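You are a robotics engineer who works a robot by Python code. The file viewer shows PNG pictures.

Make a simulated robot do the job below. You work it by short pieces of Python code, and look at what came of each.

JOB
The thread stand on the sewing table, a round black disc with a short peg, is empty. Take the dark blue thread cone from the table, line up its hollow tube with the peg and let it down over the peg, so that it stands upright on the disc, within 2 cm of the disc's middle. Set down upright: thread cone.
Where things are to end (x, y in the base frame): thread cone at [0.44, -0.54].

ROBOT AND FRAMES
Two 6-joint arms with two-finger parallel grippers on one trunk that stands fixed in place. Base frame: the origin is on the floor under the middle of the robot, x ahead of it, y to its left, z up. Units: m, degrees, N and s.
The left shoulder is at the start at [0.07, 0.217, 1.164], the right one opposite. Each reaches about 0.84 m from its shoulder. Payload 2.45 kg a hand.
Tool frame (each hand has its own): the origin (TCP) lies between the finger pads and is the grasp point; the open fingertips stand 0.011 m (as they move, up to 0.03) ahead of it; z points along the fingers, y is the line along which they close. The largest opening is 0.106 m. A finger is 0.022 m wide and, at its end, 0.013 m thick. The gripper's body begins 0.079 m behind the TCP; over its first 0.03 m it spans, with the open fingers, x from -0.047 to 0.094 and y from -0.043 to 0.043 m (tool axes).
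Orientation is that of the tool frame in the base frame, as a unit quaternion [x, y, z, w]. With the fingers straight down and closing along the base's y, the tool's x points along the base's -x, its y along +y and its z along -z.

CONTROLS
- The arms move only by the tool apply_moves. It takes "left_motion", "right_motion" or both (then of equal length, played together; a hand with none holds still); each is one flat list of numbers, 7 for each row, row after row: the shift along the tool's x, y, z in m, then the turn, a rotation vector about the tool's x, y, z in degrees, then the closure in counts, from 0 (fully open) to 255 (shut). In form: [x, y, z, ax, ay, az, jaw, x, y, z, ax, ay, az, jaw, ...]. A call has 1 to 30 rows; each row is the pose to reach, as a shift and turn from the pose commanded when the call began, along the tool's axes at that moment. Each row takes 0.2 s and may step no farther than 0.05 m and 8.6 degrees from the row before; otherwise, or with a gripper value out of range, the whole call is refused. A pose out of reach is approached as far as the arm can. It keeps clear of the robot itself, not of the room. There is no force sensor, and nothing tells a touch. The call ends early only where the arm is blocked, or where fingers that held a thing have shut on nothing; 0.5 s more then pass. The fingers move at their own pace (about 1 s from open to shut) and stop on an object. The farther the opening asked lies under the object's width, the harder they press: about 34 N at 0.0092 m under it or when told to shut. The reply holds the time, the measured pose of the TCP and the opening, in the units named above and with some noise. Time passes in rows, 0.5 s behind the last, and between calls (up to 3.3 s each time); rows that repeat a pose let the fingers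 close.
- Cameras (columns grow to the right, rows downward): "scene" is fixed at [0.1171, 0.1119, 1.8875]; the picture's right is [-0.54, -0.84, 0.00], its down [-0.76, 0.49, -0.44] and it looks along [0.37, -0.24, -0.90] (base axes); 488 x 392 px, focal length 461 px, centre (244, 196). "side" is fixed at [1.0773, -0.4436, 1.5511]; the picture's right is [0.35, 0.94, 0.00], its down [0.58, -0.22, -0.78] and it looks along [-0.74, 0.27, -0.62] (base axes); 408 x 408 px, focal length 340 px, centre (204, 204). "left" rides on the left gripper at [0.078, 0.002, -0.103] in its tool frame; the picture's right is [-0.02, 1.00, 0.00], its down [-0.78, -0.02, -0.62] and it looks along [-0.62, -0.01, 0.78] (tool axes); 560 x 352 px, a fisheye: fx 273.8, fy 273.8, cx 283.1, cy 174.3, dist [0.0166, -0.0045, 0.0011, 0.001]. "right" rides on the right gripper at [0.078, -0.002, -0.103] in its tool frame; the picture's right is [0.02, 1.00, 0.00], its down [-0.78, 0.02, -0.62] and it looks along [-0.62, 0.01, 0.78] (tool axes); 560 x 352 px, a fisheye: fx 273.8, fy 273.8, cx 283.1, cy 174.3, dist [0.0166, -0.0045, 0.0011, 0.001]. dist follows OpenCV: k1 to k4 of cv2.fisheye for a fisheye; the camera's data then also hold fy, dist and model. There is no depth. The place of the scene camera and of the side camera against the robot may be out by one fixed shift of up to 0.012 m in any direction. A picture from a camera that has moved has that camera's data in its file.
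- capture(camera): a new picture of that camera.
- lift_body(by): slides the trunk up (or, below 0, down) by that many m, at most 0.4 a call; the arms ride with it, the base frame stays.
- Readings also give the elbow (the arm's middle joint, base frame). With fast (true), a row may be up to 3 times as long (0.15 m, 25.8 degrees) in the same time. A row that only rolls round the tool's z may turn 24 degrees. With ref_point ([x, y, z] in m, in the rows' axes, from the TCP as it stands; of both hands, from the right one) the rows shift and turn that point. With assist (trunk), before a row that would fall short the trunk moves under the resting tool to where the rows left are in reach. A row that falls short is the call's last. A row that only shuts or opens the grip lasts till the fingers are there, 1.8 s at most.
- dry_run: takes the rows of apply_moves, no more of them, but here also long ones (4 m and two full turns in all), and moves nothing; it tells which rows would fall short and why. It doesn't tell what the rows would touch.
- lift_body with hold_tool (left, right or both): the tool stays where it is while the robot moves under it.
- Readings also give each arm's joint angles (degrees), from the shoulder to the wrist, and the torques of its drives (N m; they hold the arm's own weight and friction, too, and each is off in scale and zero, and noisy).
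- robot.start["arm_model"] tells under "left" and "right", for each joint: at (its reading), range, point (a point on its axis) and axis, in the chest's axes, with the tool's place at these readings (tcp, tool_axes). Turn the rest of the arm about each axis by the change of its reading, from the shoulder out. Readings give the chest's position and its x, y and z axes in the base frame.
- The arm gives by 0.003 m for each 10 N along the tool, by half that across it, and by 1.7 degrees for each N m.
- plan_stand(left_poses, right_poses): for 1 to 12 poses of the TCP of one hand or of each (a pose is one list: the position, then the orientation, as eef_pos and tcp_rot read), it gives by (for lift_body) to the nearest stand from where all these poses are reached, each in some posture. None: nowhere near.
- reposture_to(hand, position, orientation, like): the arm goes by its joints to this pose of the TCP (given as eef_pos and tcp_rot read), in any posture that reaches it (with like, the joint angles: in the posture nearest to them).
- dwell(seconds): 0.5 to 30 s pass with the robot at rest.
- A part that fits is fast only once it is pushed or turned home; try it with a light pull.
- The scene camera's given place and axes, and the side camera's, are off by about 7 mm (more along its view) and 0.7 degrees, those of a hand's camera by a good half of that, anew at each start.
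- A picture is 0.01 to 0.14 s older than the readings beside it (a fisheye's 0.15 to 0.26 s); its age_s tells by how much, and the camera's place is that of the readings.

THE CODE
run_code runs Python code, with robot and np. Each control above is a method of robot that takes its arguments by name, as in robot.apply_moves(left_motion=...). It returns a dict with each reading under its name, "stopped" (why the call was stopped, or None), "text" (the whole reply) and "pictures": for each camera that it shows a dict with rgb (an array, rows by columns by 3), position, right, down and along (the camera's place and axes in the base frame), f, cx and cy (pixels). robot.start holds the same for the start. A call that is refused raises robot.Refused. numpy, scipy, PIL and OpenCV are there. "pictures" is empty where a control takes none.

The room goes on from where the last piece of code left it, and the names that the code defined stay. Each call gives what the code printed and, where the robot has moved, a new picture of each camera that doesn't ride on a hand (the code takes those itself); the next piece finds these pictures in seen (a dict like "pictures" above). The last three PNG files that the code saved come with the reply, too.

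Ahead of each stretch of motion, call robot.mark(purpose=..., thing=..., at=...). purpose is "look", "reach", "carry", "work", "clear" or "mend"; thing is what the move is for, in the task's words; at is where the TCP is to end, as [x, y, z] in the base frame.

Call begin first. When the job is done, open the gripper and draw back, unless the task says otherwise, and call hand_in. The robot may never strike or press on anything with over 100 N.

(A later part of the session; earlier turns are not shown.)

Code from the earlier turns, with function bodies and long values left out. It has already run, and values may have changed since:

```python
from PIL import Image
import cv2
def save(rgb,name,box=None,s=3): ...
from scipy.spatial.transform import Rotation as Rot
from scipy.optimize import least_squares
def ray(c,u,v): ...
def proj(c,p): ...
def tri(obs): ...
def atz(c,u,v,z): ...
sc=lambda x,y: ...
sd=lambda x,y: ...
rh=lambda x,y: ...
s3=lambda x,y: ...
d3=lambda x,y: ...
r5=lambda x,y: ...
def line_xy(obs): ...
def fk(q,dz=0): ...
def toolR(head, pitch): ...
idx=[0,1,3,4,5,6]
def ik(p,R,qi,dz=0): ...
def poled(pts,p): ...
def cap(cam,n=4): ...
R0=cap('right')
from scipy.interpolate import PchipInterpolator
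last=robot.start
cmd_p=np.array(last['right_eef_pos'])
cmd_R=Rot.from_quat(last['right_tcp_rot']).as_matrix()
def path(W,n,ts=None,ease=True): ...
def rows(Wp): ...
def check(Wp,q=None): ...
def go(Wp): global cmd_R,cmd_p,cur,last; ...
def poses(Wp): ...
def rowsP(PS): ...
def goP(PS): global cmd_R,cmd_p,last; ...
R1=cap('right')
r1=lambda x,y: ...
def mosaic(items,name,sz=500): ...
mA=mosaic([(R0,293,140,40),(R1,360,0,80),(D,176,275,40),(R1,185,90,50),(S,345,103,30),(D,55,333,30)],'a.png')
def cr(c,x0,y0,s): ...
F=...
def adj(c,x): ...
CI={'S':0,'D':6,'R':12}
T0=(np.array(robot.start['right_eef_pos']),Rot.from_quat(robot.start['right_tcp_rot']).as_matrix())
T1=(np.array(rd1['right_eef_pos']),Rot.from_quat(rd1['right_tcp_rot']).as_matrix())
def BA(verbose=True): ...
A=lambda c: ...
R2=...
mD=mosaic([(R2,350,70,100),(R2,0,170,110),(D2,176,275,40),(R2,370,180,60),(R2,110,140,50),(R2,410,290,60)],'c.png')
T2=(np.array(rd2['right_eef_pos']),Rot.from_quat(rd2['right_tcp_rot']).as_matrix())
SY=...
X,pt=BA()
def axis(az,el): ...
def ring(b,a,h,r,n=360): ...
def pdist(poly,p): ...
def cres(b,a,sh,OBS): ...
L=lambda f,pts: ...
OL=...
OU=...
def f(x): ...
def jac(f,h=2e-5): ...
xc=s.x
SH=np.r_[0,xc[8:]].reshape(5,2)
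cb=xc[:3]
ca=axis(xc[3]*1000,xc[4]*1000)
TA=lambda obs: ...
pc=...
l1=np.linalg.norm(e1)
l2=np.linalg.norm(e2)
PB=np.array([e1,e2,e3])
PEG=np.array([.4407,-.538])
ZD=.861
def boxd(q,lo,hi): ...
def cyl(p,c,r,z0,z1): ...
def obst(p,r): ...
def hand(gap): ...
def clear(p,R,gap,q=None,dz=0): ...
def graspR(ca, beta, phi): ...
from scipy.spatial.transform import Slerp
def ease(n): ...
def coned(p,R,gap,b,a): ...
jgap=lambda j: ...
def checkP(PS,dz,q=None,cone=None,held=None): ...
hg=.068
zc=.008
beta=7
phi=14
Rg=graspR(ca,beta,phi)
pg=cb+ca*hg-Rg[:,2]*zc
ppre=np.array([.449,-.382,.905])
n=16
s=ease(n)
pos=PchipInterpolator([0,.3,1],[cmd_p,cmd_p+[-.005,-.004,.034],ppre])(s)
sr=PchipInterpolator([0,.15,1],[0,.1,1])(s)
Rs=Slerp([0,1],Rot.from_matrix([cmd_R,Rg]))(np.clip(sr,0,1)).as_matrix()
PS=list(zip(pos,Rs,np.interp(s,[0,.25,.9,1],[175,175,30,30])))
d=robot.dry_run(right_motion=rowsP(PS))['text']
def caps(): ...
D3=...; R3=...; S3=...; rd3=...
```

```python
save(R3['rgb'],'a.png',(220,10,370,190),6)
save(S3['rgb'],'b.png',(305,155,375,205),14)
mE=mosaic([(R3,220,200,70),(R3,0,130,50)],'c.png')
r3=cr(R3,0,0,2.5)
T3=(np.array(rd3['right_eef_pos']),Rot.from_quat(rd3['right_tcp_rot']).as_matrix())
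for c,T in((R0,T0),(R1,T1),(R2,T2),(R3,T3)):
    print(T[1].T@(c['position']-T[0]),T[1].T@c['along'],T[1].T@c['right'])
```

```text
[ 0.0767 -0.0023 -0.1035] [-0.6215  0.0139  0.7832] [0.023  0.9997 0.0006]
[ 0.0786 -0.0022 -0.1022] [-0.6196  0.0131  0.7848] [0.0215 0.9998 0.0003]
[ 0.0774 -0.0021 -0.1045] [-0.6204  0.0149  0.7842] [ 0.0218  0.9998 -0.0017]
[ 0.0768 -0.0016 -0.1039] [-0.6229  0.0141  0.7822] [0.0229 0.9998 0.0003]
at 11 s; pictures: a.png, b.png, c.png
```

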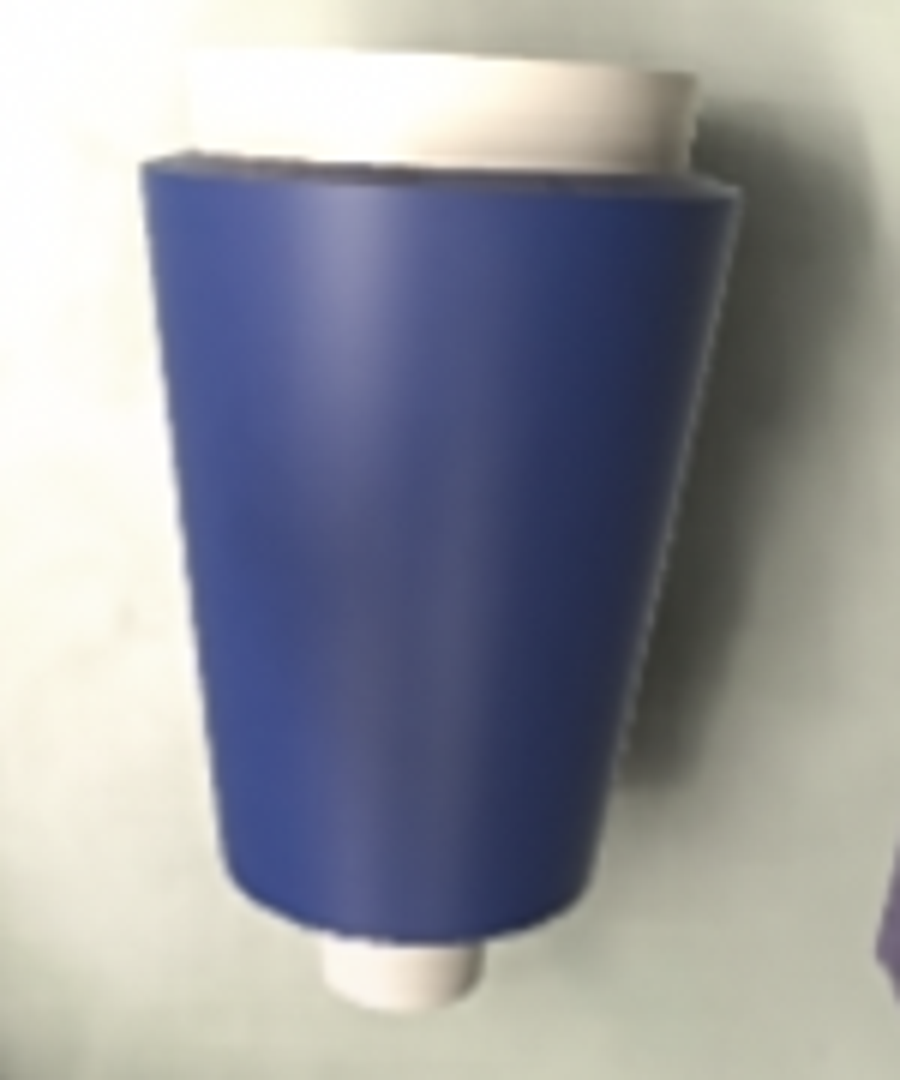

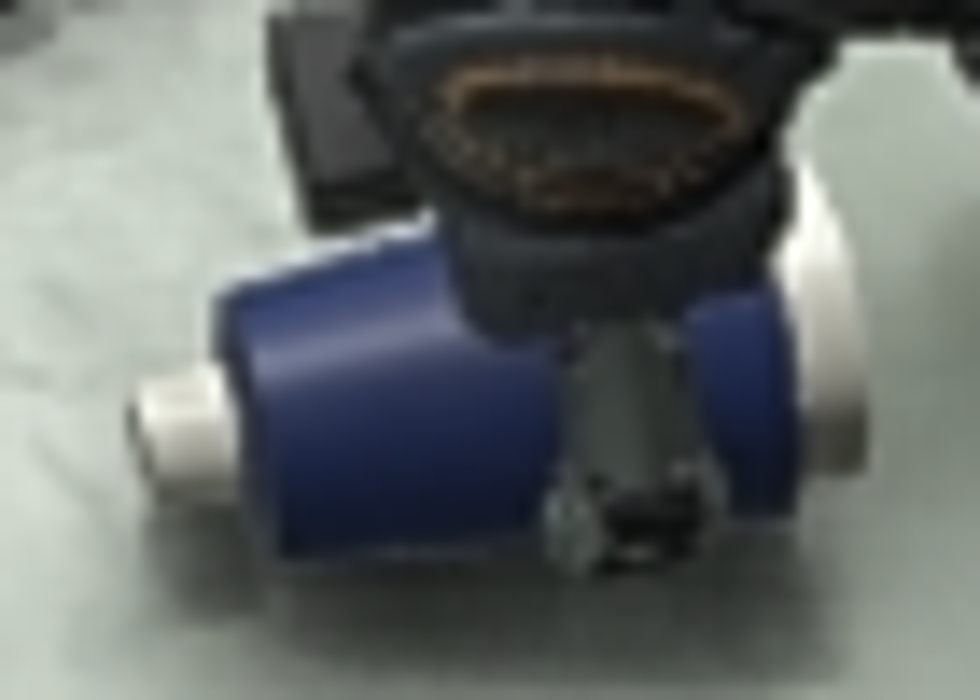

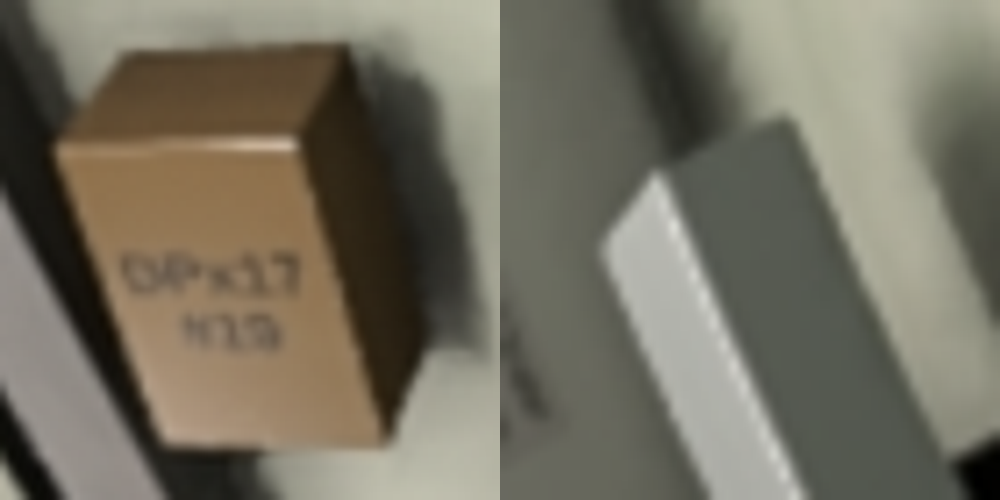

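```python
F['b1'].append(mE(299,146));F['b2'].append(mE(388,450));F['b3'].append(mE(163,447));F['b4'].append(mE(55,148))
F['t1']=[mE(346,43),mD(54,92),mA(545,35),mA(105,118)]
SY+=[(T3,r3(271,547),r3(1127,564),.011),(T3,r3(354,414),r3(1046,427),.011)]
HV=[R0,R1,R2,R3]
for i,c in enumerate(HV):c['hv']=i
def BA(verbose=True):
    names=list(F);nv=len(HV);o=18+3*len(names);ov=o+2*len(SY)
    x0=np.r_[np.zeros(18),np.concatenate([tri(F[k])[0] for k in names]),np.tile([.06,-.03],len(SY)),np.zeros(6*nv)]
    def mkA(x):
        def A(c):
            y=x[CI[c['id']]:][:6].copy()
            if 'hv' in c: y+=x[ov+6*c['hv']:][:6]
            return adj(c,y)
        return A
    def f(x):
        res=[];A=mkA(x)
        pt={k:x[18+3*i:21+3*i] for i,k in enumerate(names)}
        for k in names:
            for c,u,v in F[k]: res+=list((proj(A(c),pt[k])-[u,v])/.4)
        for i,(T,a,b,xx) in enumerate(SY):
            y,z=x[o+2*i:o+2*i+2]
            for sg,(c,u,v) in ((-1,a),(1,b)): res+=list((proj(A(c),T[0]+T[1]@[xx,sg*y,z])-[u,v])/(.7 if c['id']=='D' else 3))
        res+=list((x[o:o+4]-x[o+8:o+12])/.0015)+list((x[o+12:o+16]-x[o+16:o+20])/.0015)
        res+=list((pt['pegtop']-pt['pegbase'])[:2]/.0003)
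        res+=[(pt[k][2]-pt['b1'][2])/.0005 for k in('b2','b3','b4')]
        res+=list(x[:18]/np.r_[[.01]*3,[.01]*3,[.01]*3,[.01]*3,[.003]*3,[.006]*3])
        res+=list(x[ov:]/np.tile([.001]*3+[.002]*3,nv))
        return np.array(res)
    s=least_squares(f,x0,x_scale=.001);x=s.x;sig=np.sqrt(np.diag(np.linalg.inv(s.jac.T@s.jac)))
    pt={k:x[18+3*i:21+3*i] for i,k in enumerate(names)};A=mkA(x)
    print('rms',np.sqrt(np.mean(s.fun**2)),'max',np.abs(s.fun).max());print(x[:18].reshape(3,6));print(x[ov:].reshape(-1,6))
    for i,k in enumerate(names):
        if k in('cone','pegtop','pegbase','foot','b1','t1'):print(k,pt[k],sig[18+3*i:21+3*i],[np.round(proj(A(c),pt[k])-[u,v],1).tolist() for c,u,v in F[k]])
    return x,pt,A
X,pt,A=BA()
r3a=cr(R3,220,10,6);s3a=cr(S3,305,155,14);d3a=cr(D3,60,170,7)
OL3=[(0,L(r3a,[(300,48),(500,55),(690,74)])),(1,L(r3a,[(145,165),(300,180),(500,192),(735,195)])),((1,2),L(r3a,[(147,220),(180,510),(217,830),(730,240),(668,530),(601,830)])),
 (2,L(r3a,[(260,908),(400,944),(550,921)])),(4,L(r3a,[(335,990),(400,1010),(470,992)])),((3,4),L(r3a,[(322,950),(484,955)])),
 ((1,2),L(s3a,[(240,291),(400,241),(300,560),(500,545),(770,520)])),(0,L(s3a,[(850,260),(866,420)])),
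 ((1,2),L(d3a,[(600,683),(670,699),(430,831),(650,832)])),(0,L(d3a,[(381,695),(372,780)])),(4,L(d3a,[(728,755),(725,785)]))]
def f(x):
    sh=np.r_[0,x[8:17]].reshape(5,2)
    return np.r_[cres(x[:3],axis(x[3]*1000,x[4]*1000),sh,OL3),cres(x[5:8],np.array([0,0,1.]),sh,OU),cres(x[:3]+[x[17],x[18],0],axis((x[3]+x[19])*1000,x[4]*1000),sh,OL)]
s=least_squares(f,np.r_[xc[:17],0,0,0],jac=jac(f),x_scale=.001,loss='soft_l1',max_nfev=20);xc=s.x
SH=np.r_[0,xc[8:17]].reshape(5,2);print(xc[:8],xc[17:],SH,np.round(s.fun,1))
cb=xc[:3];ca=axis(xc[3]*1000,xc[4]*1000);print(cb+ca*SH[4,0])
print('in tool',T3[1].T@(cb+ca*hg-T3[0]),T3[1].T@ca)
```

```text
rms 0.5546601973429309 max 2.127737357654098
[[ 0.0022  0.0051  0.0016  0.0044 -0.0045 -0.0032]
 [ 0.003   0.01   -0.0018 -0.0031 -0.003  -0.0065]
 [ 0.002   0.0015  0.001   0.0009  0.0003  0.0012]]
[[ 0.0005  0.      0.0003  0.0001  0.0011  0.    ]
 [ 0.0001  0.001  -0.0005 -0.0012 -0.0009  0.0001]
 [ 0.0001 -0.0004  0.0002  0.001   0.0002  0.0005]
 [-0.0005 -0.0004  0.      0.0002 -0.0003 -0.0005]]
cone [ 0.4626 -0.3412  0.9075] [0.001  0.0007 0.0018] [[0.0, 0.0], [-0.0, -0.1], [-0.0, -0.2], [-0.1, -0.1]]
pegtop [ 0.4391 -0.5388  0.9311] [0.0009 0.0011 0.0017] [[-0.1, -0.5], [0.1, -0.1], [0.0, 0.3], [0.2, 0.4]]
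pegbase [ 0.4391 -0.5388  0.8623] [0.0009 0.0011 0.0018] [[-0.2, 0.2], [0.4, 0.3], [0.0, -0.6], [-0.2, -0.5], [-0.0, -0.5]]
foot [ 0.3691 -0.5381  0.7824] [0.001  0.0016 0.0025] [[-0.1, -0.1], [-0.0, 0.0], [-0.1, -0.0]]
b1 [ 0.5278 -0.2979  0.8052] [0.0011 0.0007 0.0019] [[0.5, -0.1], [0.1, 0.2], [-0.2, -0.0], [0.2, -0.3], [-0.2, -0.5]]
t1 [ 0.5289 -0.2977  0.7779] [0.0012 0.0007 0.0021] [[-0.1, 0.3], [0.0, -0.3], [-0.2, 0.3], [-0.1, -0.2]]
[ 0.4332 -0.4597  0.8165  0.0663 -0.0061  0.4623 -0.3409  0.7785] [0.0011 0.0001 0.0002] [[0.     0.0302]
 [0.0143 0.0364]
 [0.1094 0.0268]
 [0.1133 0.0132]
 [0.1293 0.0121]] [-0.  -0.2 -0.4  0.3  0.4  0.1  0.2  0.   0.2 -0.1  0.1  0.2  0.2 -0.5 -0.2 -0.4 -0.   0.   0.   0.4  0.1  0.7  0.5  0.2  0.1  0.3 -0.   0.4  0.5  0.5  0.3
  0.7 -0.3  0.3 -0.3 -0.4 -0.5  0.3 -0.2 -0.4  0.   0.2  0.2 -0.1 -0.2  0.3 -0.4  0.4  0.5  0.1 -0.4 -0.1 -0.3  0.3  0.2  0.2  0.   0.3  0.2  0.   0.1 -0.1
  0.2 -0.4 -0.4 -0.1 -0.5 -0.7  0.4  0.6  0.4 -0.5 -1.5 -0.  -0.4  0.2  0.6  0.1 -0.   0.  -0.1  0.   0.2  0.1  0.4  0.4 -0.9 -0.6 -0.2 -0.5 -0.3  0.  -0.2
  0.1  0.3  0.2  0.2 -0.3 -0.3  0.3  0.6  0.4  0.7  0.3  0.3  0.4  0.7  0.5  0.6 -0.2 -0.2  0.1 -0.1 -0.2]
[ 0.4849 -0.3419  0.8027]
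in tool [-0.0139  0.0071  0.0973] [-0.9944 -0.0155 -0.1047]
at 11 s; pictures: none, as the robot has not moved
```

```python
PEG=np.array([.4395,-.5388]);pole=np.array([.3695,-.5385]);ZD=.862;ZP=.931
Rg=graspR(ca,beta,phi);pg=cb+ca*hg-Rg[:,2]*zc;print(pg)
q=np.array(last['right_joint angles']);ok=True
for dz in(0,-.05,-.1,-.14):
    q,e=ik(cmd_p,cmd_R,q,dz);print(dz,np.round(q),round(e,1),clear(cmd_p,cmd_R,.094,q,dz));ok&=e<.1
q,e=ik(pg,Rg,q,-.14);print(np.round(q),e,clear(pg,Rg,.094,q,-.14));ok&=e<.1
R=toolR(-83,beta);p=np.r_[PEG,ZD+hg]-R[:,2]*zc;q,e=ik(p,R,[-30,135,0,120,60,-80,140],-.14);print(np.round(q),e,clear(p,R,.07,q,-.14));ok&=e<.1
if ok:
    robot.mark(purpose='mend',thing='thread cone',at=pg.tolist())
    r=robot.lift_body(by=-.14,hold_tool='right');last=r;print(r['text'])
```

```text
[ 0.4594 -0.3954  0.8168]
0 [-31. 142.   0. 119.  96. -43. -18.] 0.0 {'panel': 70, 'pole': 86, 'peg': 127, 'disc': 95, 'table': 97, 'rod': 234}
-0.05 [-22. 141.   0. 120. 102. -49. -25.] 0.0 {'panel': 70, 'pole': 86, 'peg': 127, 'disc': 95, 'table': 97, 'rod': 234}
-0.1 [-14. 142.   0. 119. 109. -55. -32.] 0.0 {'panel': 70, 'pole': 86, 'peg': 127, 'disc': 95, 'table': 97, 'rod': 234}
-0.14 [-10. 144.   0. 117. 116. -58. -38.] 0.0 {'panel': 70, 'pole': 86, 'peg': 127, 'disc': 95, 'table': 97, 'rod': 234}
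[-24. 141.   0. 116. 104. -50. -27.] 3.5559917372485913e-13 {'panel': 58, 'pole': 79, 'peg': 78, 'disc': 74, 'table': 9, 'rod': 219}
[-33. 142.   0. 120.  54. -98. 146.] 1.9809625982926652e-13 {'panel': 27, 'pole': 8, 'peg': 29, 'disc': 54, 'table': 59, 'rod': 113}
t: 13.5
left_eef_pos: [0.4012, 0.3375, 0.9255]
left_tcp_rot: [0.0, 1.0, 0.0, 0.0]
left_finger_gap: 0.1061
left_joint angles: [-0.7, 135.6, 0.0, 118.1, 131.8, -69.7, 20.5]
left_joint torques: [6.2, 7.71, -0.02, -6.54, -0.09, -0.11, -0.05]
left_elbow: [0.099, 0.4253, 1.2356]
right_eef_pos: [0.4483, -0.3838, 0.907]
right_tcp_rot: [-0.546, 0.822, -0.161, -0.021]
right_finger_gap: 0.0936
right_joint angles: [-8.3, 142.8, 0.0, 117.7, 114.8, -59.6, -37.4]
right_joint torques: [9.13, 8.93, 0.34, -7.33, -0.51, 0.06, 0.06]
right_elbow: [0.1326, -0.4004, 1.2533]
trunk travel left (down, up): [-0.496, 0.444]
chest position: [0.0019, 0.0008, 1.0239]
chest axes: [[1.0, 0.0, -0.0022], [0.0, 1.0, 0.0], [0.0022, 0.0, 1.0]]
at 14 s; pictures: scene, side
```

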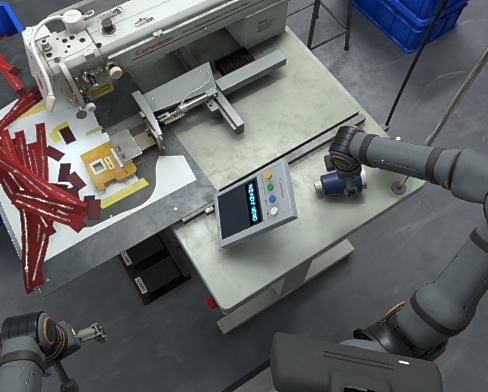

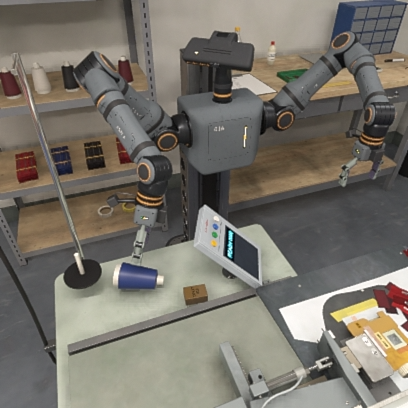

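```python
def sync():
    global cmd_p,cmd_R
    cmd_p=np.array(last['right_eef_pos']);cmd_R=Rot.from_quat(last['right_tcp_rot']).as_matrix()
sync()
s=ease(7)
pos=PchipInterpolator([0,.5,1],[cmd_p,pg-Rg[:,2]*.045+[0,-.003,0],pg])(s)
Rs=Slerp([0,1],Rot.from_matrix([cmd_R,Rg]))(np.clip(s*1.5,0,1)).as_matrix()
PS=list(zip(pos,Rs,[30]*7))
q=checkP(PS,-.14,cone=(cb,ca))
d=robot.dry_run(right_motion=rowsP(PS))['text'];print(d)
if 'every row' in d:
    rd4=goP(PS);R4,S4,D4=caps()
    im=R4['rgb'].astype('uint8');im=cv2.resize(im,None,fx=2.5,fy=2.5,interpolation=cv2.INTER_CUBIC)
    for x in SH:
        for u in (proj(A(R4),ring(cb,ca,*x,60))+.5)*2.5: cv2.circle(im,tuple(int(t) for t in u),1,(255,0,0),-1)
    Image.fromarray(im).save('a.png');save(D4['rgb'],'c.png',(60,170,220,320),6)
```

```text
[ 0.4492 -0.3838  0.898 ] st 9 0.2 q [-10 143 117 114 -58 -36] e 0.0 [68, 85, 122, 90, 90, 232] cone 54.5
[ 0.4507 -0.384   0.8841] st 14 0.3 q [-12 143 118 113 -57 -35] e 0.0 [64, 85, 113, 85, 76, 232] cone 44.5
[ 0.4525 -0.3845  0.8677] st 16 0.4 q [-15 143 118 111 -55 -33] e 0.0 [60, 86, 105, 82, 60, 231] cone 34.0
[ 0.4546 -0.3856  0.8511] st 17 0.4 q [-18 143 118 109 -53 -30] e 0.0 [55, 86, 97, 81, 43, 229] cone 25.4
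[ 0.4566 -0.3888  0.836 ] st 16 0.1 q [-21 143 117 107 -51 -29] e 0.0 [55, 84, 88, 81, 28, 225] cone 18.6
[ 0.4583 -0.3927  0.8241] st 13 0.0 q [-22 142 117 105 -50 -28] e 0.0 [56, 81, 82, 81, 16, 221] cone 15.8
[ 0.4594 -0.3954  0.8168] st 8 0.0 q [-24 141 116 104 -50 -27] e 0.0 [58, 79, 78, 74, 9, 218] cone 15.6
every row is in reach
stopped None t 15.5 pos [0.4598, -0.3964, 0.8169] err mm [ 0.4324 -1.0216  0.1071] rot err [0.2866 0.1993 0.1683] gap 0.0936
[-22.9, 140.3, 0.0, 116.5, 103.3, -50.6, -27.7] [10.87, 8.64, 0.3, -6.32, -0.41, -0.06, 0.1] [0.002, 0.0007, 1.0238]
at 16 s; pictures: scene, side, a.png, c.png
```

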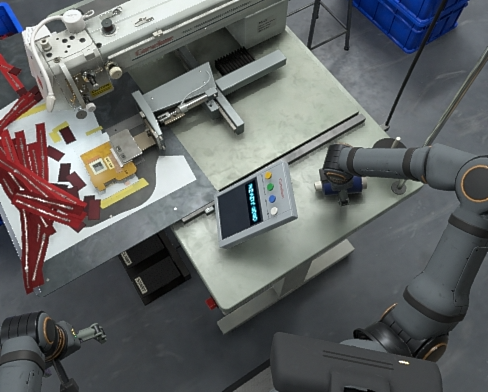

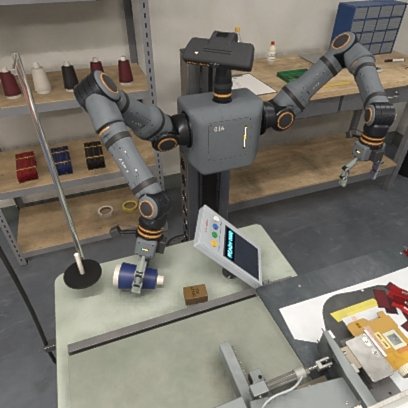

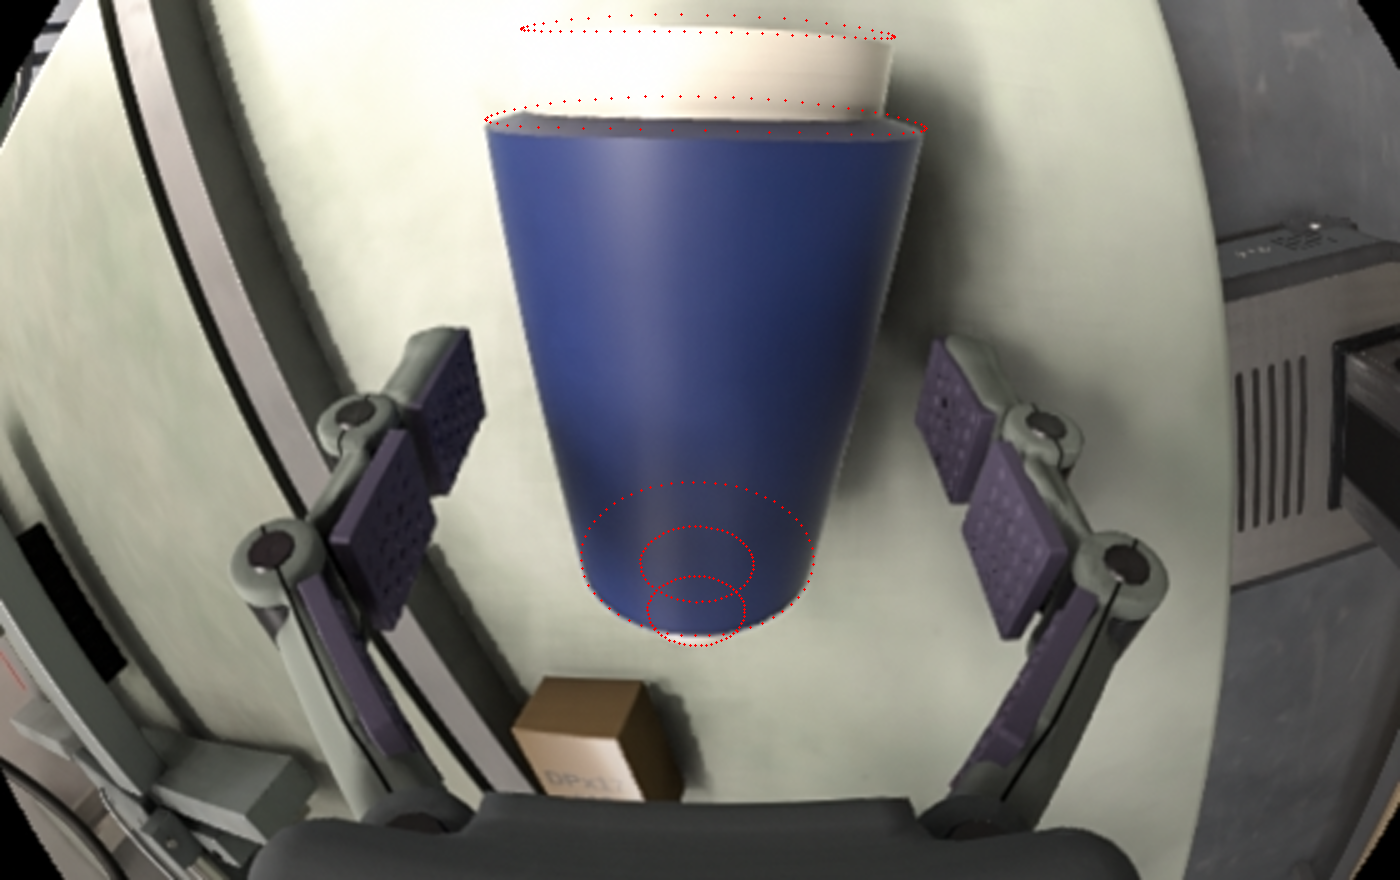

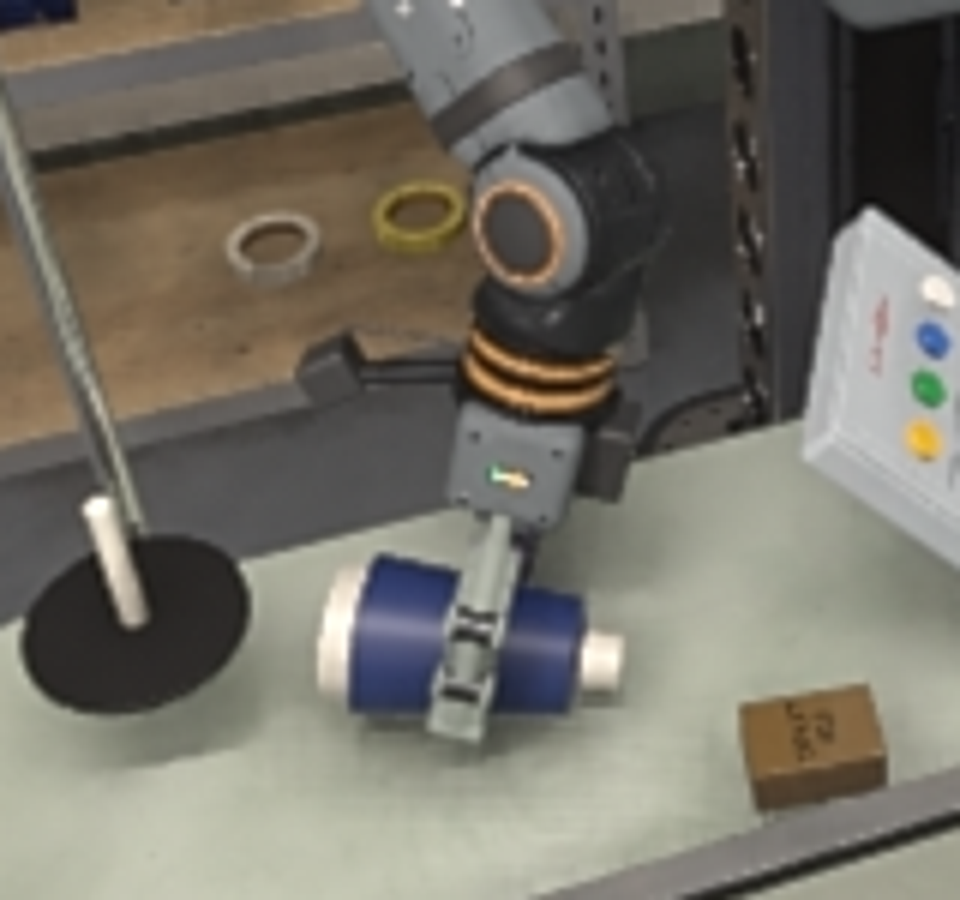

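```python
rd5=goP([(cmd_p,cmd_R,95),(cmd_p,cmd_R,134)]);R5,S5,D5=caps()
def overlay(c,b,a,name,box=None,s=2.5,peg=False):
    im=Image.fromarray(c['rgb'].astype('uint8'));box=box or (0,0,*im.size);im=im.crop(box);im=np.array(im.resize((int(im.width*s),int(im.height*s)),Image.BICUBIC))
    rs=[ring(b,a,*x,60) for x in SH]
    if peg: rs+=[ring(np.r_[PEG,0],np.array([0,0,1.]),h,r,30) for h,r in((ZD,.006),(ZP,.006),(ZD,.05))]
    for u in (proj(A(c),np.concatenate(rs))+.5-box[:2])*s: cv2.circle(im,tuple(int(t) for t in u),1,(255,0,0),-1)
    Image.fromarray(im).save(name)
overlay(R5,cb,ca,'a.png');save(D5['rgb'],'c.png',(60,170,220,320),6)
```

```text
stopped None t 16.9 pos [0.4597, -0.396, 0.8172] err mm [ 0.3324 -0.6216  0.4071] rot err [ 0.0455 -0.0772  0.2585] gap 0.0641
[-22.8, 140.3, 0.0, 116.7, 102.8, -50.6, -27.2] [11.65, 7.48, 0.18, -6.05, -0.42, -0.5, 0.04] [0.0022, 0.001, 1.0239]
at 17 s; pictures: scene, side, a.png, c.png
```

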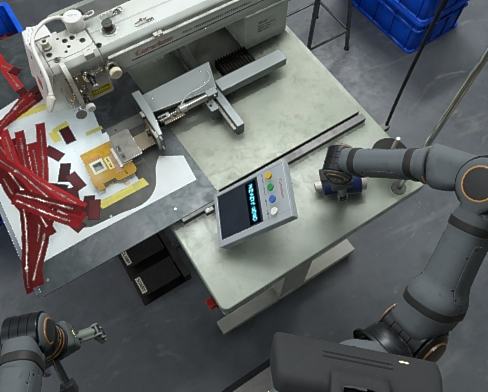

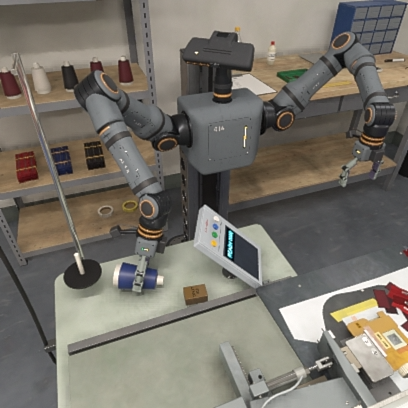

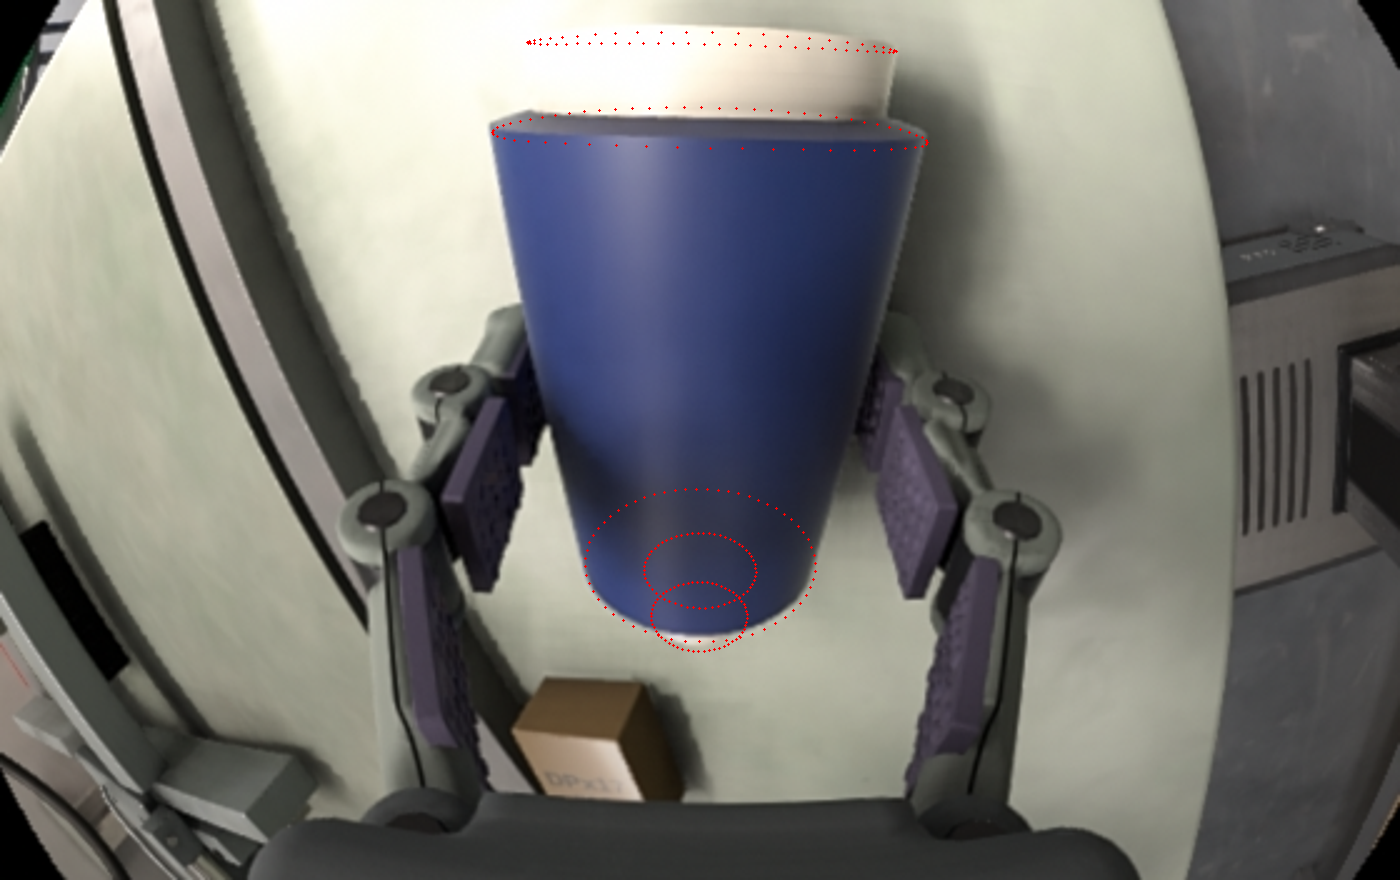

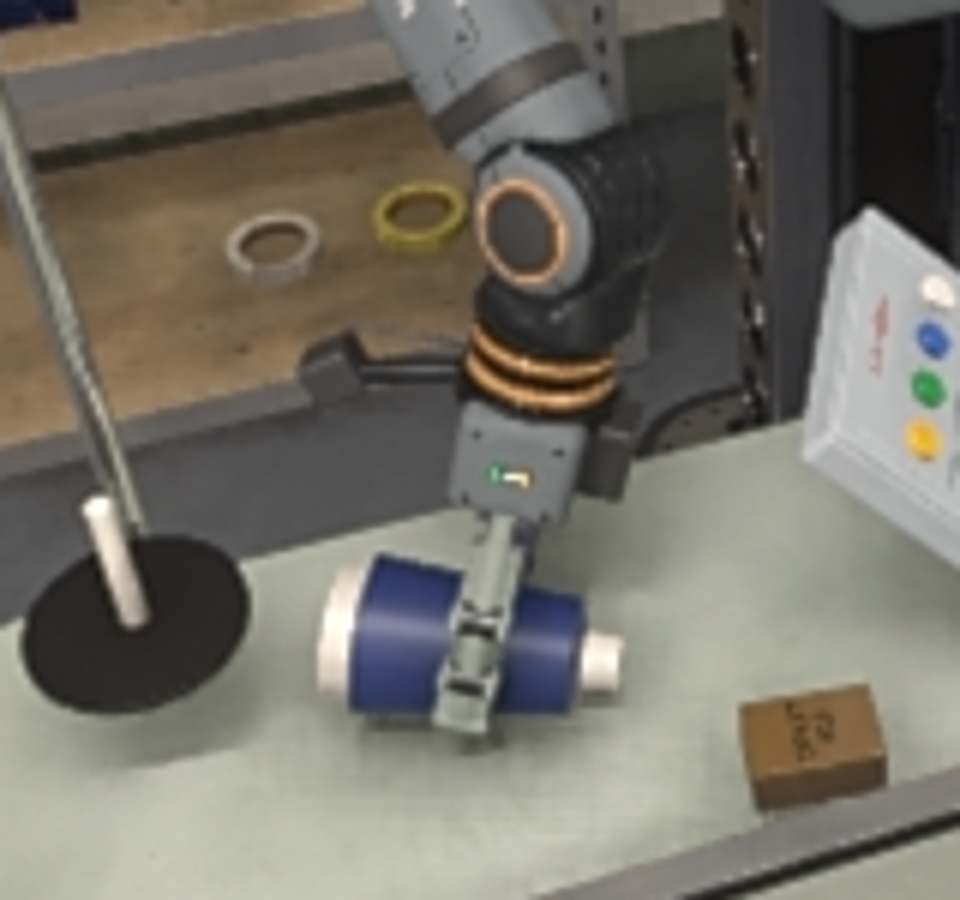

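```python
T5=(np.array(rd5['right_eef_pos']),Rot.from_quat(rd5['right_tcp_rot']).as_matrix())
held=(T5[1].T@(cb-T5[0]),T5[1].T@ca);print(held)
held[0][1]=0
Rh=toolR(-80,7);ph=np.r_[PEG+[.001,.012],ZP+.022]-Rh@held[0];print(ph)
qa,e=ik(cmd_p,cmd_R,np.array(last['right_joint angles']),-.14)
qh,e=ik(ph,Rh,[-20,135,0,120,50,-100,130],-.14);print(qa,qh,e)
n=28;s=ease(n)
def carry(s):
    pos=PchipInterpolator([0,.2,.5,.78,1],[cmd_p,cmd_p+[-.012,.002,.052],[.432,-.405,.945],[.438,-.465,1.012],ph])(s)
    sr=PchipInterpolator([0,.15,1],[0,.07,1])(s)
    Rs=[Rot.from_matrix(fk(qa+(qh-qa)*t,-.14)[1]).as_matrix() for t in sr]
    return list(zip(pos,Rs,[134]*len(s)))
PS=carry(s)
q=checkP(PS,-.14,held=held)
print([fk(qa+(qh-qa)*t,-.14)[0] for t in np.linspace(0,1,7)])
```

```text
(array([0.067 , 0.0009, 0.0163]), array([-0.9928, -0.004 , -0.1196]))
[ 0.4391 -0.5189  1.0215]
[-23.6826 141.4747   0.     116.0742 103.8975 -49.8486 -27.4268] [-15.4057 140.7935   0.     123.7627  54.2485 -98.4808 131.7756] 1.4197023877783967e-13
[ 0.4583 -0.3949  0.8211] st 4 0.9 q [-23 142 116 104 -50 -27] e 0.0 [58, 80, 80, 77, 10, 225] held [139, 89, 71, 26, 5, 194]
[ 0.457  -0.3945  0.8266] st 6 1.1 q [-22 142 117 105 -51 -26] e 0.0 [58, 81, 84, 76, 15, 225] held [135, 88, 69, 24, 10, 195]
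[ 0.4555 -0.394   0.833 ] st 7 1.4 q [-21 143 117 105 -52 -24] e 0.0 [57, 82, 89, 74, 21, 225] held [131, 88, 68, 22, 16, 197]
[ 0.4538 -0.3937  0.8404] st 8 1.8 q [-20 143 118 106 -53 -23] e 0.0 [55, 84, 95, 71, 28, 225] held [126, 87, 66, 20, 24, 199]
[ 0.4519 -0.3935  0.8486] st 8 2.2 q [-19 144 118 106 -54 -21] e 0.0 [53, 87, 102, 67, 36, 225] held [121, 86, 64, 18, 32, 202]
[ 0.4498 -0.3934  0.8576] st 9 2.8 q [-18 146 118 107 -55 -18] e 0.0 [51, 91, 110, 63, 44, 224] held [116, 85, 63, 17, 41, 205]
[ 0.4477 -0.3934  0.8672] st 10 3.3 q [-17 147 119 108 -56 -15] e 0.2 [50, 95, 107, 61, 53, 224] held [110, 83, 64, 18, 50, 209]
[ 0.4454 -0.3936  0.8773] st 10 3.7 q [-15 147 120 107 -57 -12] e 3.4 [51, 101, 104, 59, 62, 223] held [105, 81, 66, 22, 60, 212]
[ 0.4426 -0.3943  0.888 ] st 11 4.2 q [-13 147 120 106 -59  -8] e 6.6 [51, 108, 100, 60, 72, 223] held [101, 78, 68, 28, 71, 215]
[ 0.4397 -0.3955  0.8991] st 12 4.7 q [-11 147 121 105 -61  -3] e 9.8 [53, 115, 96, 62, 82, 222] held [98, 75, 72, 34, 83, 218]
[ 0.4368 -0.3972  0.9104] st 12 5.2 q [-10 147 122 104 -63   2] e 13.2 [56, 121, 92, 68, 92, 221] held [97, 72, 73, 42, 95, 222]
[ 0.4344 -0.3994  0.9219] st 12 5.8 q [ -8 147 123 103 -65   8] e 16.8 [59, 114, 88, 75, 102, 221] held [98, 70, 75, 51, 107, 227]
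[ 0.4327 -0.4021  0.9335] st 12 6.3 q [ -7 147 124 101 -67  14] e 20.7 [64, 108, 85, 85, 112, 219] held [101, 69, 78, 60, 116, 229]
[ 0.432 -0.405  0.945] st 12 6.8 q [ -5 147 124  99 -69  21] e 25.0 [69, 103, 84, 96, 123, 217] held [106, 69, 80, 68, 126, 229]
[ 0.4324 -0.4101  0.9574] st 13 7.3 q [ -4 147 125  97 -71  28] e 28.4 [77, 96, 84, 102, 134, 213] held [116, 68, 81, 75, 135, 223]
[ 0.4334 -0.4184  0.9708] st 16 7.7 q [ -3 147 125  94 -74  35] e 29.6 [89, 87, 86, 101, 147, 207] held [127, 63, 78, 81, 145, 212]
[ 0.4347 -0.4287  0.984 ] st 17 8.1 q [ -3 147 124  92 -76  42] e 29.1 [102, 78, 89, 100, 159, 200] held [142, 56, 73, 84, 154, 199]
[ 0.436  -0.4401  0.9957] st 16 8.5 q [ -3 147 124  88 -78  50] e 27.3 [114, 68, 93, 102, 171, 193] held [159, 48, 68, 87, 162, 186]
[ 0.4371 -0.4515  1.0049] st 15 8.7 q [ -4 147 124  85 -80  59] e 24.4 [116, 58, 88, 104, 180, 187] held [177, 41, 63, 87, 167, 173]
[ 0.4379 -0.4619  1.0109] st 12 8.9 q [ -5 147 124  81 -82  68] e 20.9 [112, 50, 80, 107, 188, 182] held [189, 34, 56, 87, 167, 163]
[ 0.4382 -0.4711  1.0138] st 10 8.9 q [ -6 147 124  78 -83  78] e 17.0 [105, 42, 74, 110, 193, 180] held [197, 29, 46, 82, 166, 155]
[ 0.4385 -0.4799  1.0162] st 9 8.8 q [ -8 147 124  74 -85  88] e 12.9 [98, 36, 71, 115, 199, 171] held [202, 24, 36, 80, 165, 148]
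[ 0.4387 -0.4882  1.0181] st 9 8.6 q [ -9 147 124  71 -87  97] e 8.4 [92, 30, 70, 120, 187, 159] held [207, 21, 29, 80, 165, 142]
[ 0.4389 -0.496   1.0196] st 8 8.2 q [-11 147 124  68 -89 107] e 4.0 [86, 26, 71, 126, 176, 150] held [212, 20, 20, 81, 166, 137]
[ 0.439  -0.5031  1.0206] st 7 7.6 q [-13 147 124  65 -91 115] e 0.0 [81, 23, 73, 131, 167, 141] held [216, 20, 16, 83, 168, 134]
[ 0.4391 -0.5093  1.0212] st 6 6.9 q [-14 145 124  61 -94 122] e 0.0 [77, 21, 77, 120, 160, 134] held [221, 22, 17, 85, 170, 132]
[ 0.4391 -0.5147  1.0214] st 5 5.9 q [-15 142 124  57 -97 127] e 0.0 [73, 19, 80, 110, 154, 129] held [225, 25, 21, 88, 173, 127]
[ 0.4391 -0.5189  1.0215] st 4 4.8 q [-15 141 124  54 -98 132] e 0.0 [71, 16, 81, 103, 150, 125] held [228, 28, 25, 90, 175, 121]
[array([ 0.4594, -0.3954,  0.8168]), array([ 0.4497, -0.4261,  0.8352]), array([ 0.4444, -0.4554,  0.8611]), array([ 0.4422, -0.4809,  0.8939]), array([ 0.4418, -0.5009,  0.9327]), array([ 0.4413, -0.5138,  0.9758]), array([ 0.4391, -0.5189,  1.0215])]
at 17 s; pictures: none, as the robot has not moved
```

```python
from scipy.special import comb
CPt=np.concatenate([ring(held[0],held[1],*x,24) for x in np.r_[SH,np.linspace(SH[1],SH[2],5),[[0,.015]]]])
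def bez(x,s):
    C=np.r_[[qa[idx]],x.reshape(-1,6),[qh[idx]]];m=len(C)-1
    B=np.array([comb(m,k)*s**k*(1-s)**(m-k) for k in range(m+1)]).T
    Q=np.zeros((len(s),7));Q[:,idx]=B@C;return Q
ss=np.linspace(0,1,21)
def f(x):
    Q=bez(x,ss);res=[];Ps=[];Rs=[]
    for t,q in zip(ss,Q):
        p,R,pts=fk(q,-.14);Ps.append(p);Rs.append(R)
        o=obst(CPt@R.T+p,0);o2=obst(H64[:,:3]@R.T+p,H64[:,3])
        res+=[max(0,.024-o['disc'])*3000,max(0,.024-o['peg'])*3000,max(0,.026-o['pole'])*3000,max(0,min(.03,t*.15)-o['table'])*3000]
        res+=[max(0,.04-o2[k])*3000 for k in('panel','peg','disc')]+[max(0,min(.04,.015+(1-t)*.1)-o2['pole'])*3000,max(0,q[1]-143.5)*5]
    Ps=np.array(Ps)
    res+=list(np.diff(Ps,axis=0).ravel()*400)+list(np.diff(Q,axis=0).ravel()*1.0)
    return np.array(res)
H64=hand(.064)
x0=np.array([qa[idx]+(qh-qa)[idx]*t for t in(.25,.5,.75)]);x0[:2,4]+=[10,20];x0[:,0]+=10
so=least_squares(f,x0.ravel(),max_nfev=40,diff_step=1e-3)
s=ease(29);s=.35*np.arange(1,30)/29+.65*s
PS=[(fk(q,-.14)[0],Rot.from_matrix(fk(q,-.14)[1]).as_matrix(),134) for q in bez(so.x,s)]
q=checkP(PS,-.14,held=held)
print(robot.dry_run(right_motion=rowsP(PS))['text'])
```

```text
[ 0.4576 -0.3936  0.8245] st 8 4.0 q [-22 141 117 104 -51 -24] e 0.0 [59, 80, 84, 75, 13, 225] held [136, 91, 71, 26, 7, 197]
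[ 0.4557 -0.3922  0.8322] st 8 4.3 q [-20 140 118 104 -52 -19] e 0.0 [56, 82, 92, 72, 20, 225] held [129, 92, 70, 25, 14, 202]
[ 0.4537 -0.3916  0.8398] st 8 4.5 q [-18 140 119 103 -53 -15] e 0.0 [54, 85, 101, 69, 27, 224] held [123, 91, 69, 24, 21, 207]
[ 0.4516 -0.3918  0.8473] st 8 4.7 q [-17 140 119 103 -54 -10] e 0.0 [52, 89, 109, 63, 33, 223] held [118, 89, 69, 23, 27, 210]
[ 0.4495 -0.3931  0.8546] st 8 4.9 q [-16 140 120 102 -55  -4] e 0.0 [52, 94, 104, 57, 40, 222] held [114, 84, 70, 23, 33, 213]
[ 0.4475 -0.3954  0.8618] st 8 5.1 q [-14 140 121 101 -57   1] e 0.0 [53, 100, 98, 52, 46, 219] held [112, 80, 71, 24, 40, 215]
[ 0.4457 -0.3987  0.869 ] st 8 5.2 q [-13 140 122 100 -58   7] e 0.0 [55, 106, 92, 46, 53, 216] held [111, 76, 71, 25, 46, 217]
[ 0.4442 -0.403   0.8763] st 9 5.4 q [-12 140 122  98 -59  13] e 0.0 [57, 112, 85, 42, 59, 213] held [112, 71, 70, 24, 52, 219]
[ 0.443  -0.4081  0.8841] st 9 5.6 q [-12 141 123  96 -61  20] e 0.0 [61, 110, 78, 40, 66, 209] held [115, 67, 68, 23, 59, 219]
[ 0.4421 -0.4139  0.8923] st 10 5.7 q [-11 141 124  94 -62  26] e 0.0 [65, 102, 71, 41, 73, 204] held [119, 63, 67, 23, 65, 217]
[ 0.4415 -0.4201  0.9012] st 11 5.9 q [-10 142 124  92 -64  32] e 0.0 [70, 95, 64, 46, 80, 199] held [124, 59, 65, 24, 72, 212]
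[ 0.4413 -0.4266  0.9107] st 12 6.0 q [ -9 142 125  90 -66  39] e 0.0 [76, 87, 58, 53, 89, 194] held [130, 55, 62, 24, 80, 205]
[ 0.4413 -0.433   0.921 ] st 12 6.1 q [ -9 143 125  87 -67  45] e 0.0 [83, 80, 51, 63, 98, 190] held [136, 52, 57, 26, 88, 197]
[ 0.4415 -0.4394  0.9319] st 13 6.2 q [ -8 143 126  85 -69  52] e 0.0 [91, 74, 47, 64, 109, 186] held [143, 48, 52, 28, 96, 189]
[ 0.4418 -0.4456  0.9432] st 13 6.3 q [ -7 143 127  82 -71  58] e 0.0 [96, 68, 47, 63, 120, 183] held [150, 45, 47, 31, 105, 181]
[ 0.4421 -0.4514  0.9548] st 13 6.4 q [ -7 144 127  79 -73  65] e 0.0 [98, 63, 49, 66, 132, 180] held [159, 42, 42, 36, 113, 174]
[ 0.4423 -0.457   0.9664] st 13 6.4 q [ -6 144 128  76 -75  71] e 0.0 [99, 58, 55, 72, 145, 178] held [169, 39, 38, 42, 121, 168]
[ 0.4423 -0.4623  0.9778] st 13 6.4 q [ -6 143 128  74 -77  77] e 0.0 [100, 53, 62, 81, 157, 177] held [179, 36, 36, 48, 129, 163]
[ 0.4422 -0.4675  0.9885] st 12 6.3 q [ -5 143 128  71 -79  83] e 0.0 [100, 48, 69, 90, 170, 176] held [186, 34, 33, 54, 138, 158]
[ 0.4419 -0.4725  0.9984] st 11 6.2 q [ -5 143 129  69 -82  89] e 0.0 [100, 44, 73, 100, 182, 175] held [192, 32, 29, 61, 146, 154]
[ 0.4415 -0.4774  1.007 ] st 10 6.1 q [ -5 143 129  66 -84  94] e 0.0 [100, 40, 74, 111, 183, 174] held [196, 31, 27, 68, 153, 151]
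[ 0.441  -0.4825  1.0143] st 9 5.9 q [ -5 142 129  64 -86 100] e 0.0 [99, 36, 77, 120, 181, 168] held [199, 29, 27, 75, 160, 147]
[ 0.4404 -0.4876  1.02  ] st 8 5.6 q [ -6 142 128  62 -88 105] e 0.0 [97, 32, 80, 128, 179, 161] held [203, 28, 24, 81, 166, 144]
[ 0.4399 -0.4928  1.0241] st 7 5.3 q [ -7 141 128  61 -90 110] e 0.0 [95, 29, 82, 135, 176, 154] held [206, 27, 23, 86, 171, 142]
[ 0.4395 -0.4982  1.0264] st 6 4.9 q [ -8 141 127  59 -92 115] e 0.0 [91, 26, 84, 137, 172, 148] held [211, 26, 23, 89, 174, 139]
[ 0.4392 -0.5036  1.0272] st 5 4.6 q [-10 141 127  57 -94 120] e 0.0 [87, 24, 85, 129, 167, 142] held [215, 26, 24, 91, 176, 137]
[ 0.439  -0.5089  1.0264] st 5 4.2 q [-11 141 126  56 -95 124] e 0.0 [82, 22, 85, 121, 162, 136] held [219, 26, 24, 92, 177, 133]
[ 0.439  -0.5141  1.0244] st 6 3.7 q [-13 141 125  55 -97 128] e 0.0 [77, 19, 85, 112, 156, 130] held [224, 27, 24, 92, 177, 127]
[ 0.4391 -0.5189  1.0215] st 6 3.3 q [-15 141 124  54 -98 132] e 0.0 [71, 16, 81, 103, 150, 125] held [228, 28, 25, 90, 175, 121]
every row is in reach
at 17 s; pictures: scene, side
```

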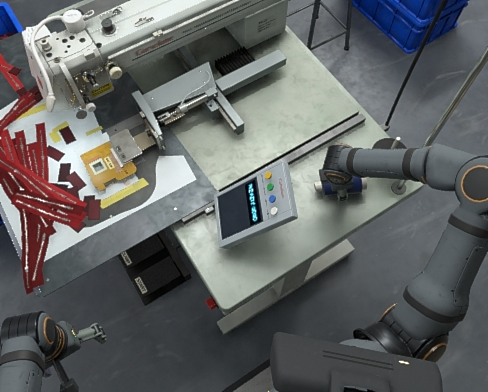

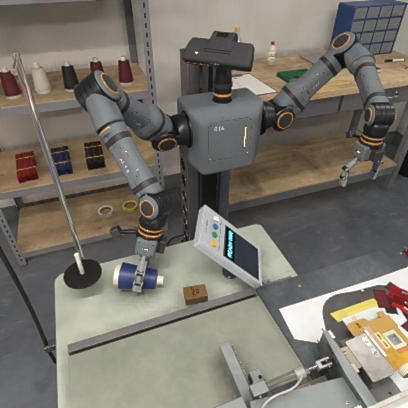

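```python
pplace=np.r_[PEG,ZD]-toolR(-83,7)@held[0]
robot.mark(purpose='carry',thing='thread cone',at=pplace.tolist())
PSc=PS
rd6=goP(PSc[:6]);R6,S6,D6=caps()
Tm=lambda r:(np.array(r['right_eef_pos']),Rot.from_quat(r['right_tcp_rot']).as_matrix())
T6=Tm(rd6)
overlay(R6,T6[0]+T6[1]@held[0],T6[1]@held[1],'a.png');overlay(D6,T6[0]+T6[1]@held[0],T6[1]@held[1],'c.png',(60,170,220,320),6,True)
```

```text
stopped None t 18.8 pos [0.4499, -0.3954, 0.8602] err mm [ 2.3689 -0.0428 -1.5552] rot err [0.0874 0.0067 0.3091] gap 0.0641
[-14.0, 139.2, 0.0, 121.2, 100.5, -56.8, 1.1] [10.53, 8.99, 0.37, -6.71, -0.79, -0.23, 0.12] [0.0022, 0.0006, 1.0238]
at 19 s; pictures: scene, side, a.png, c.png
```

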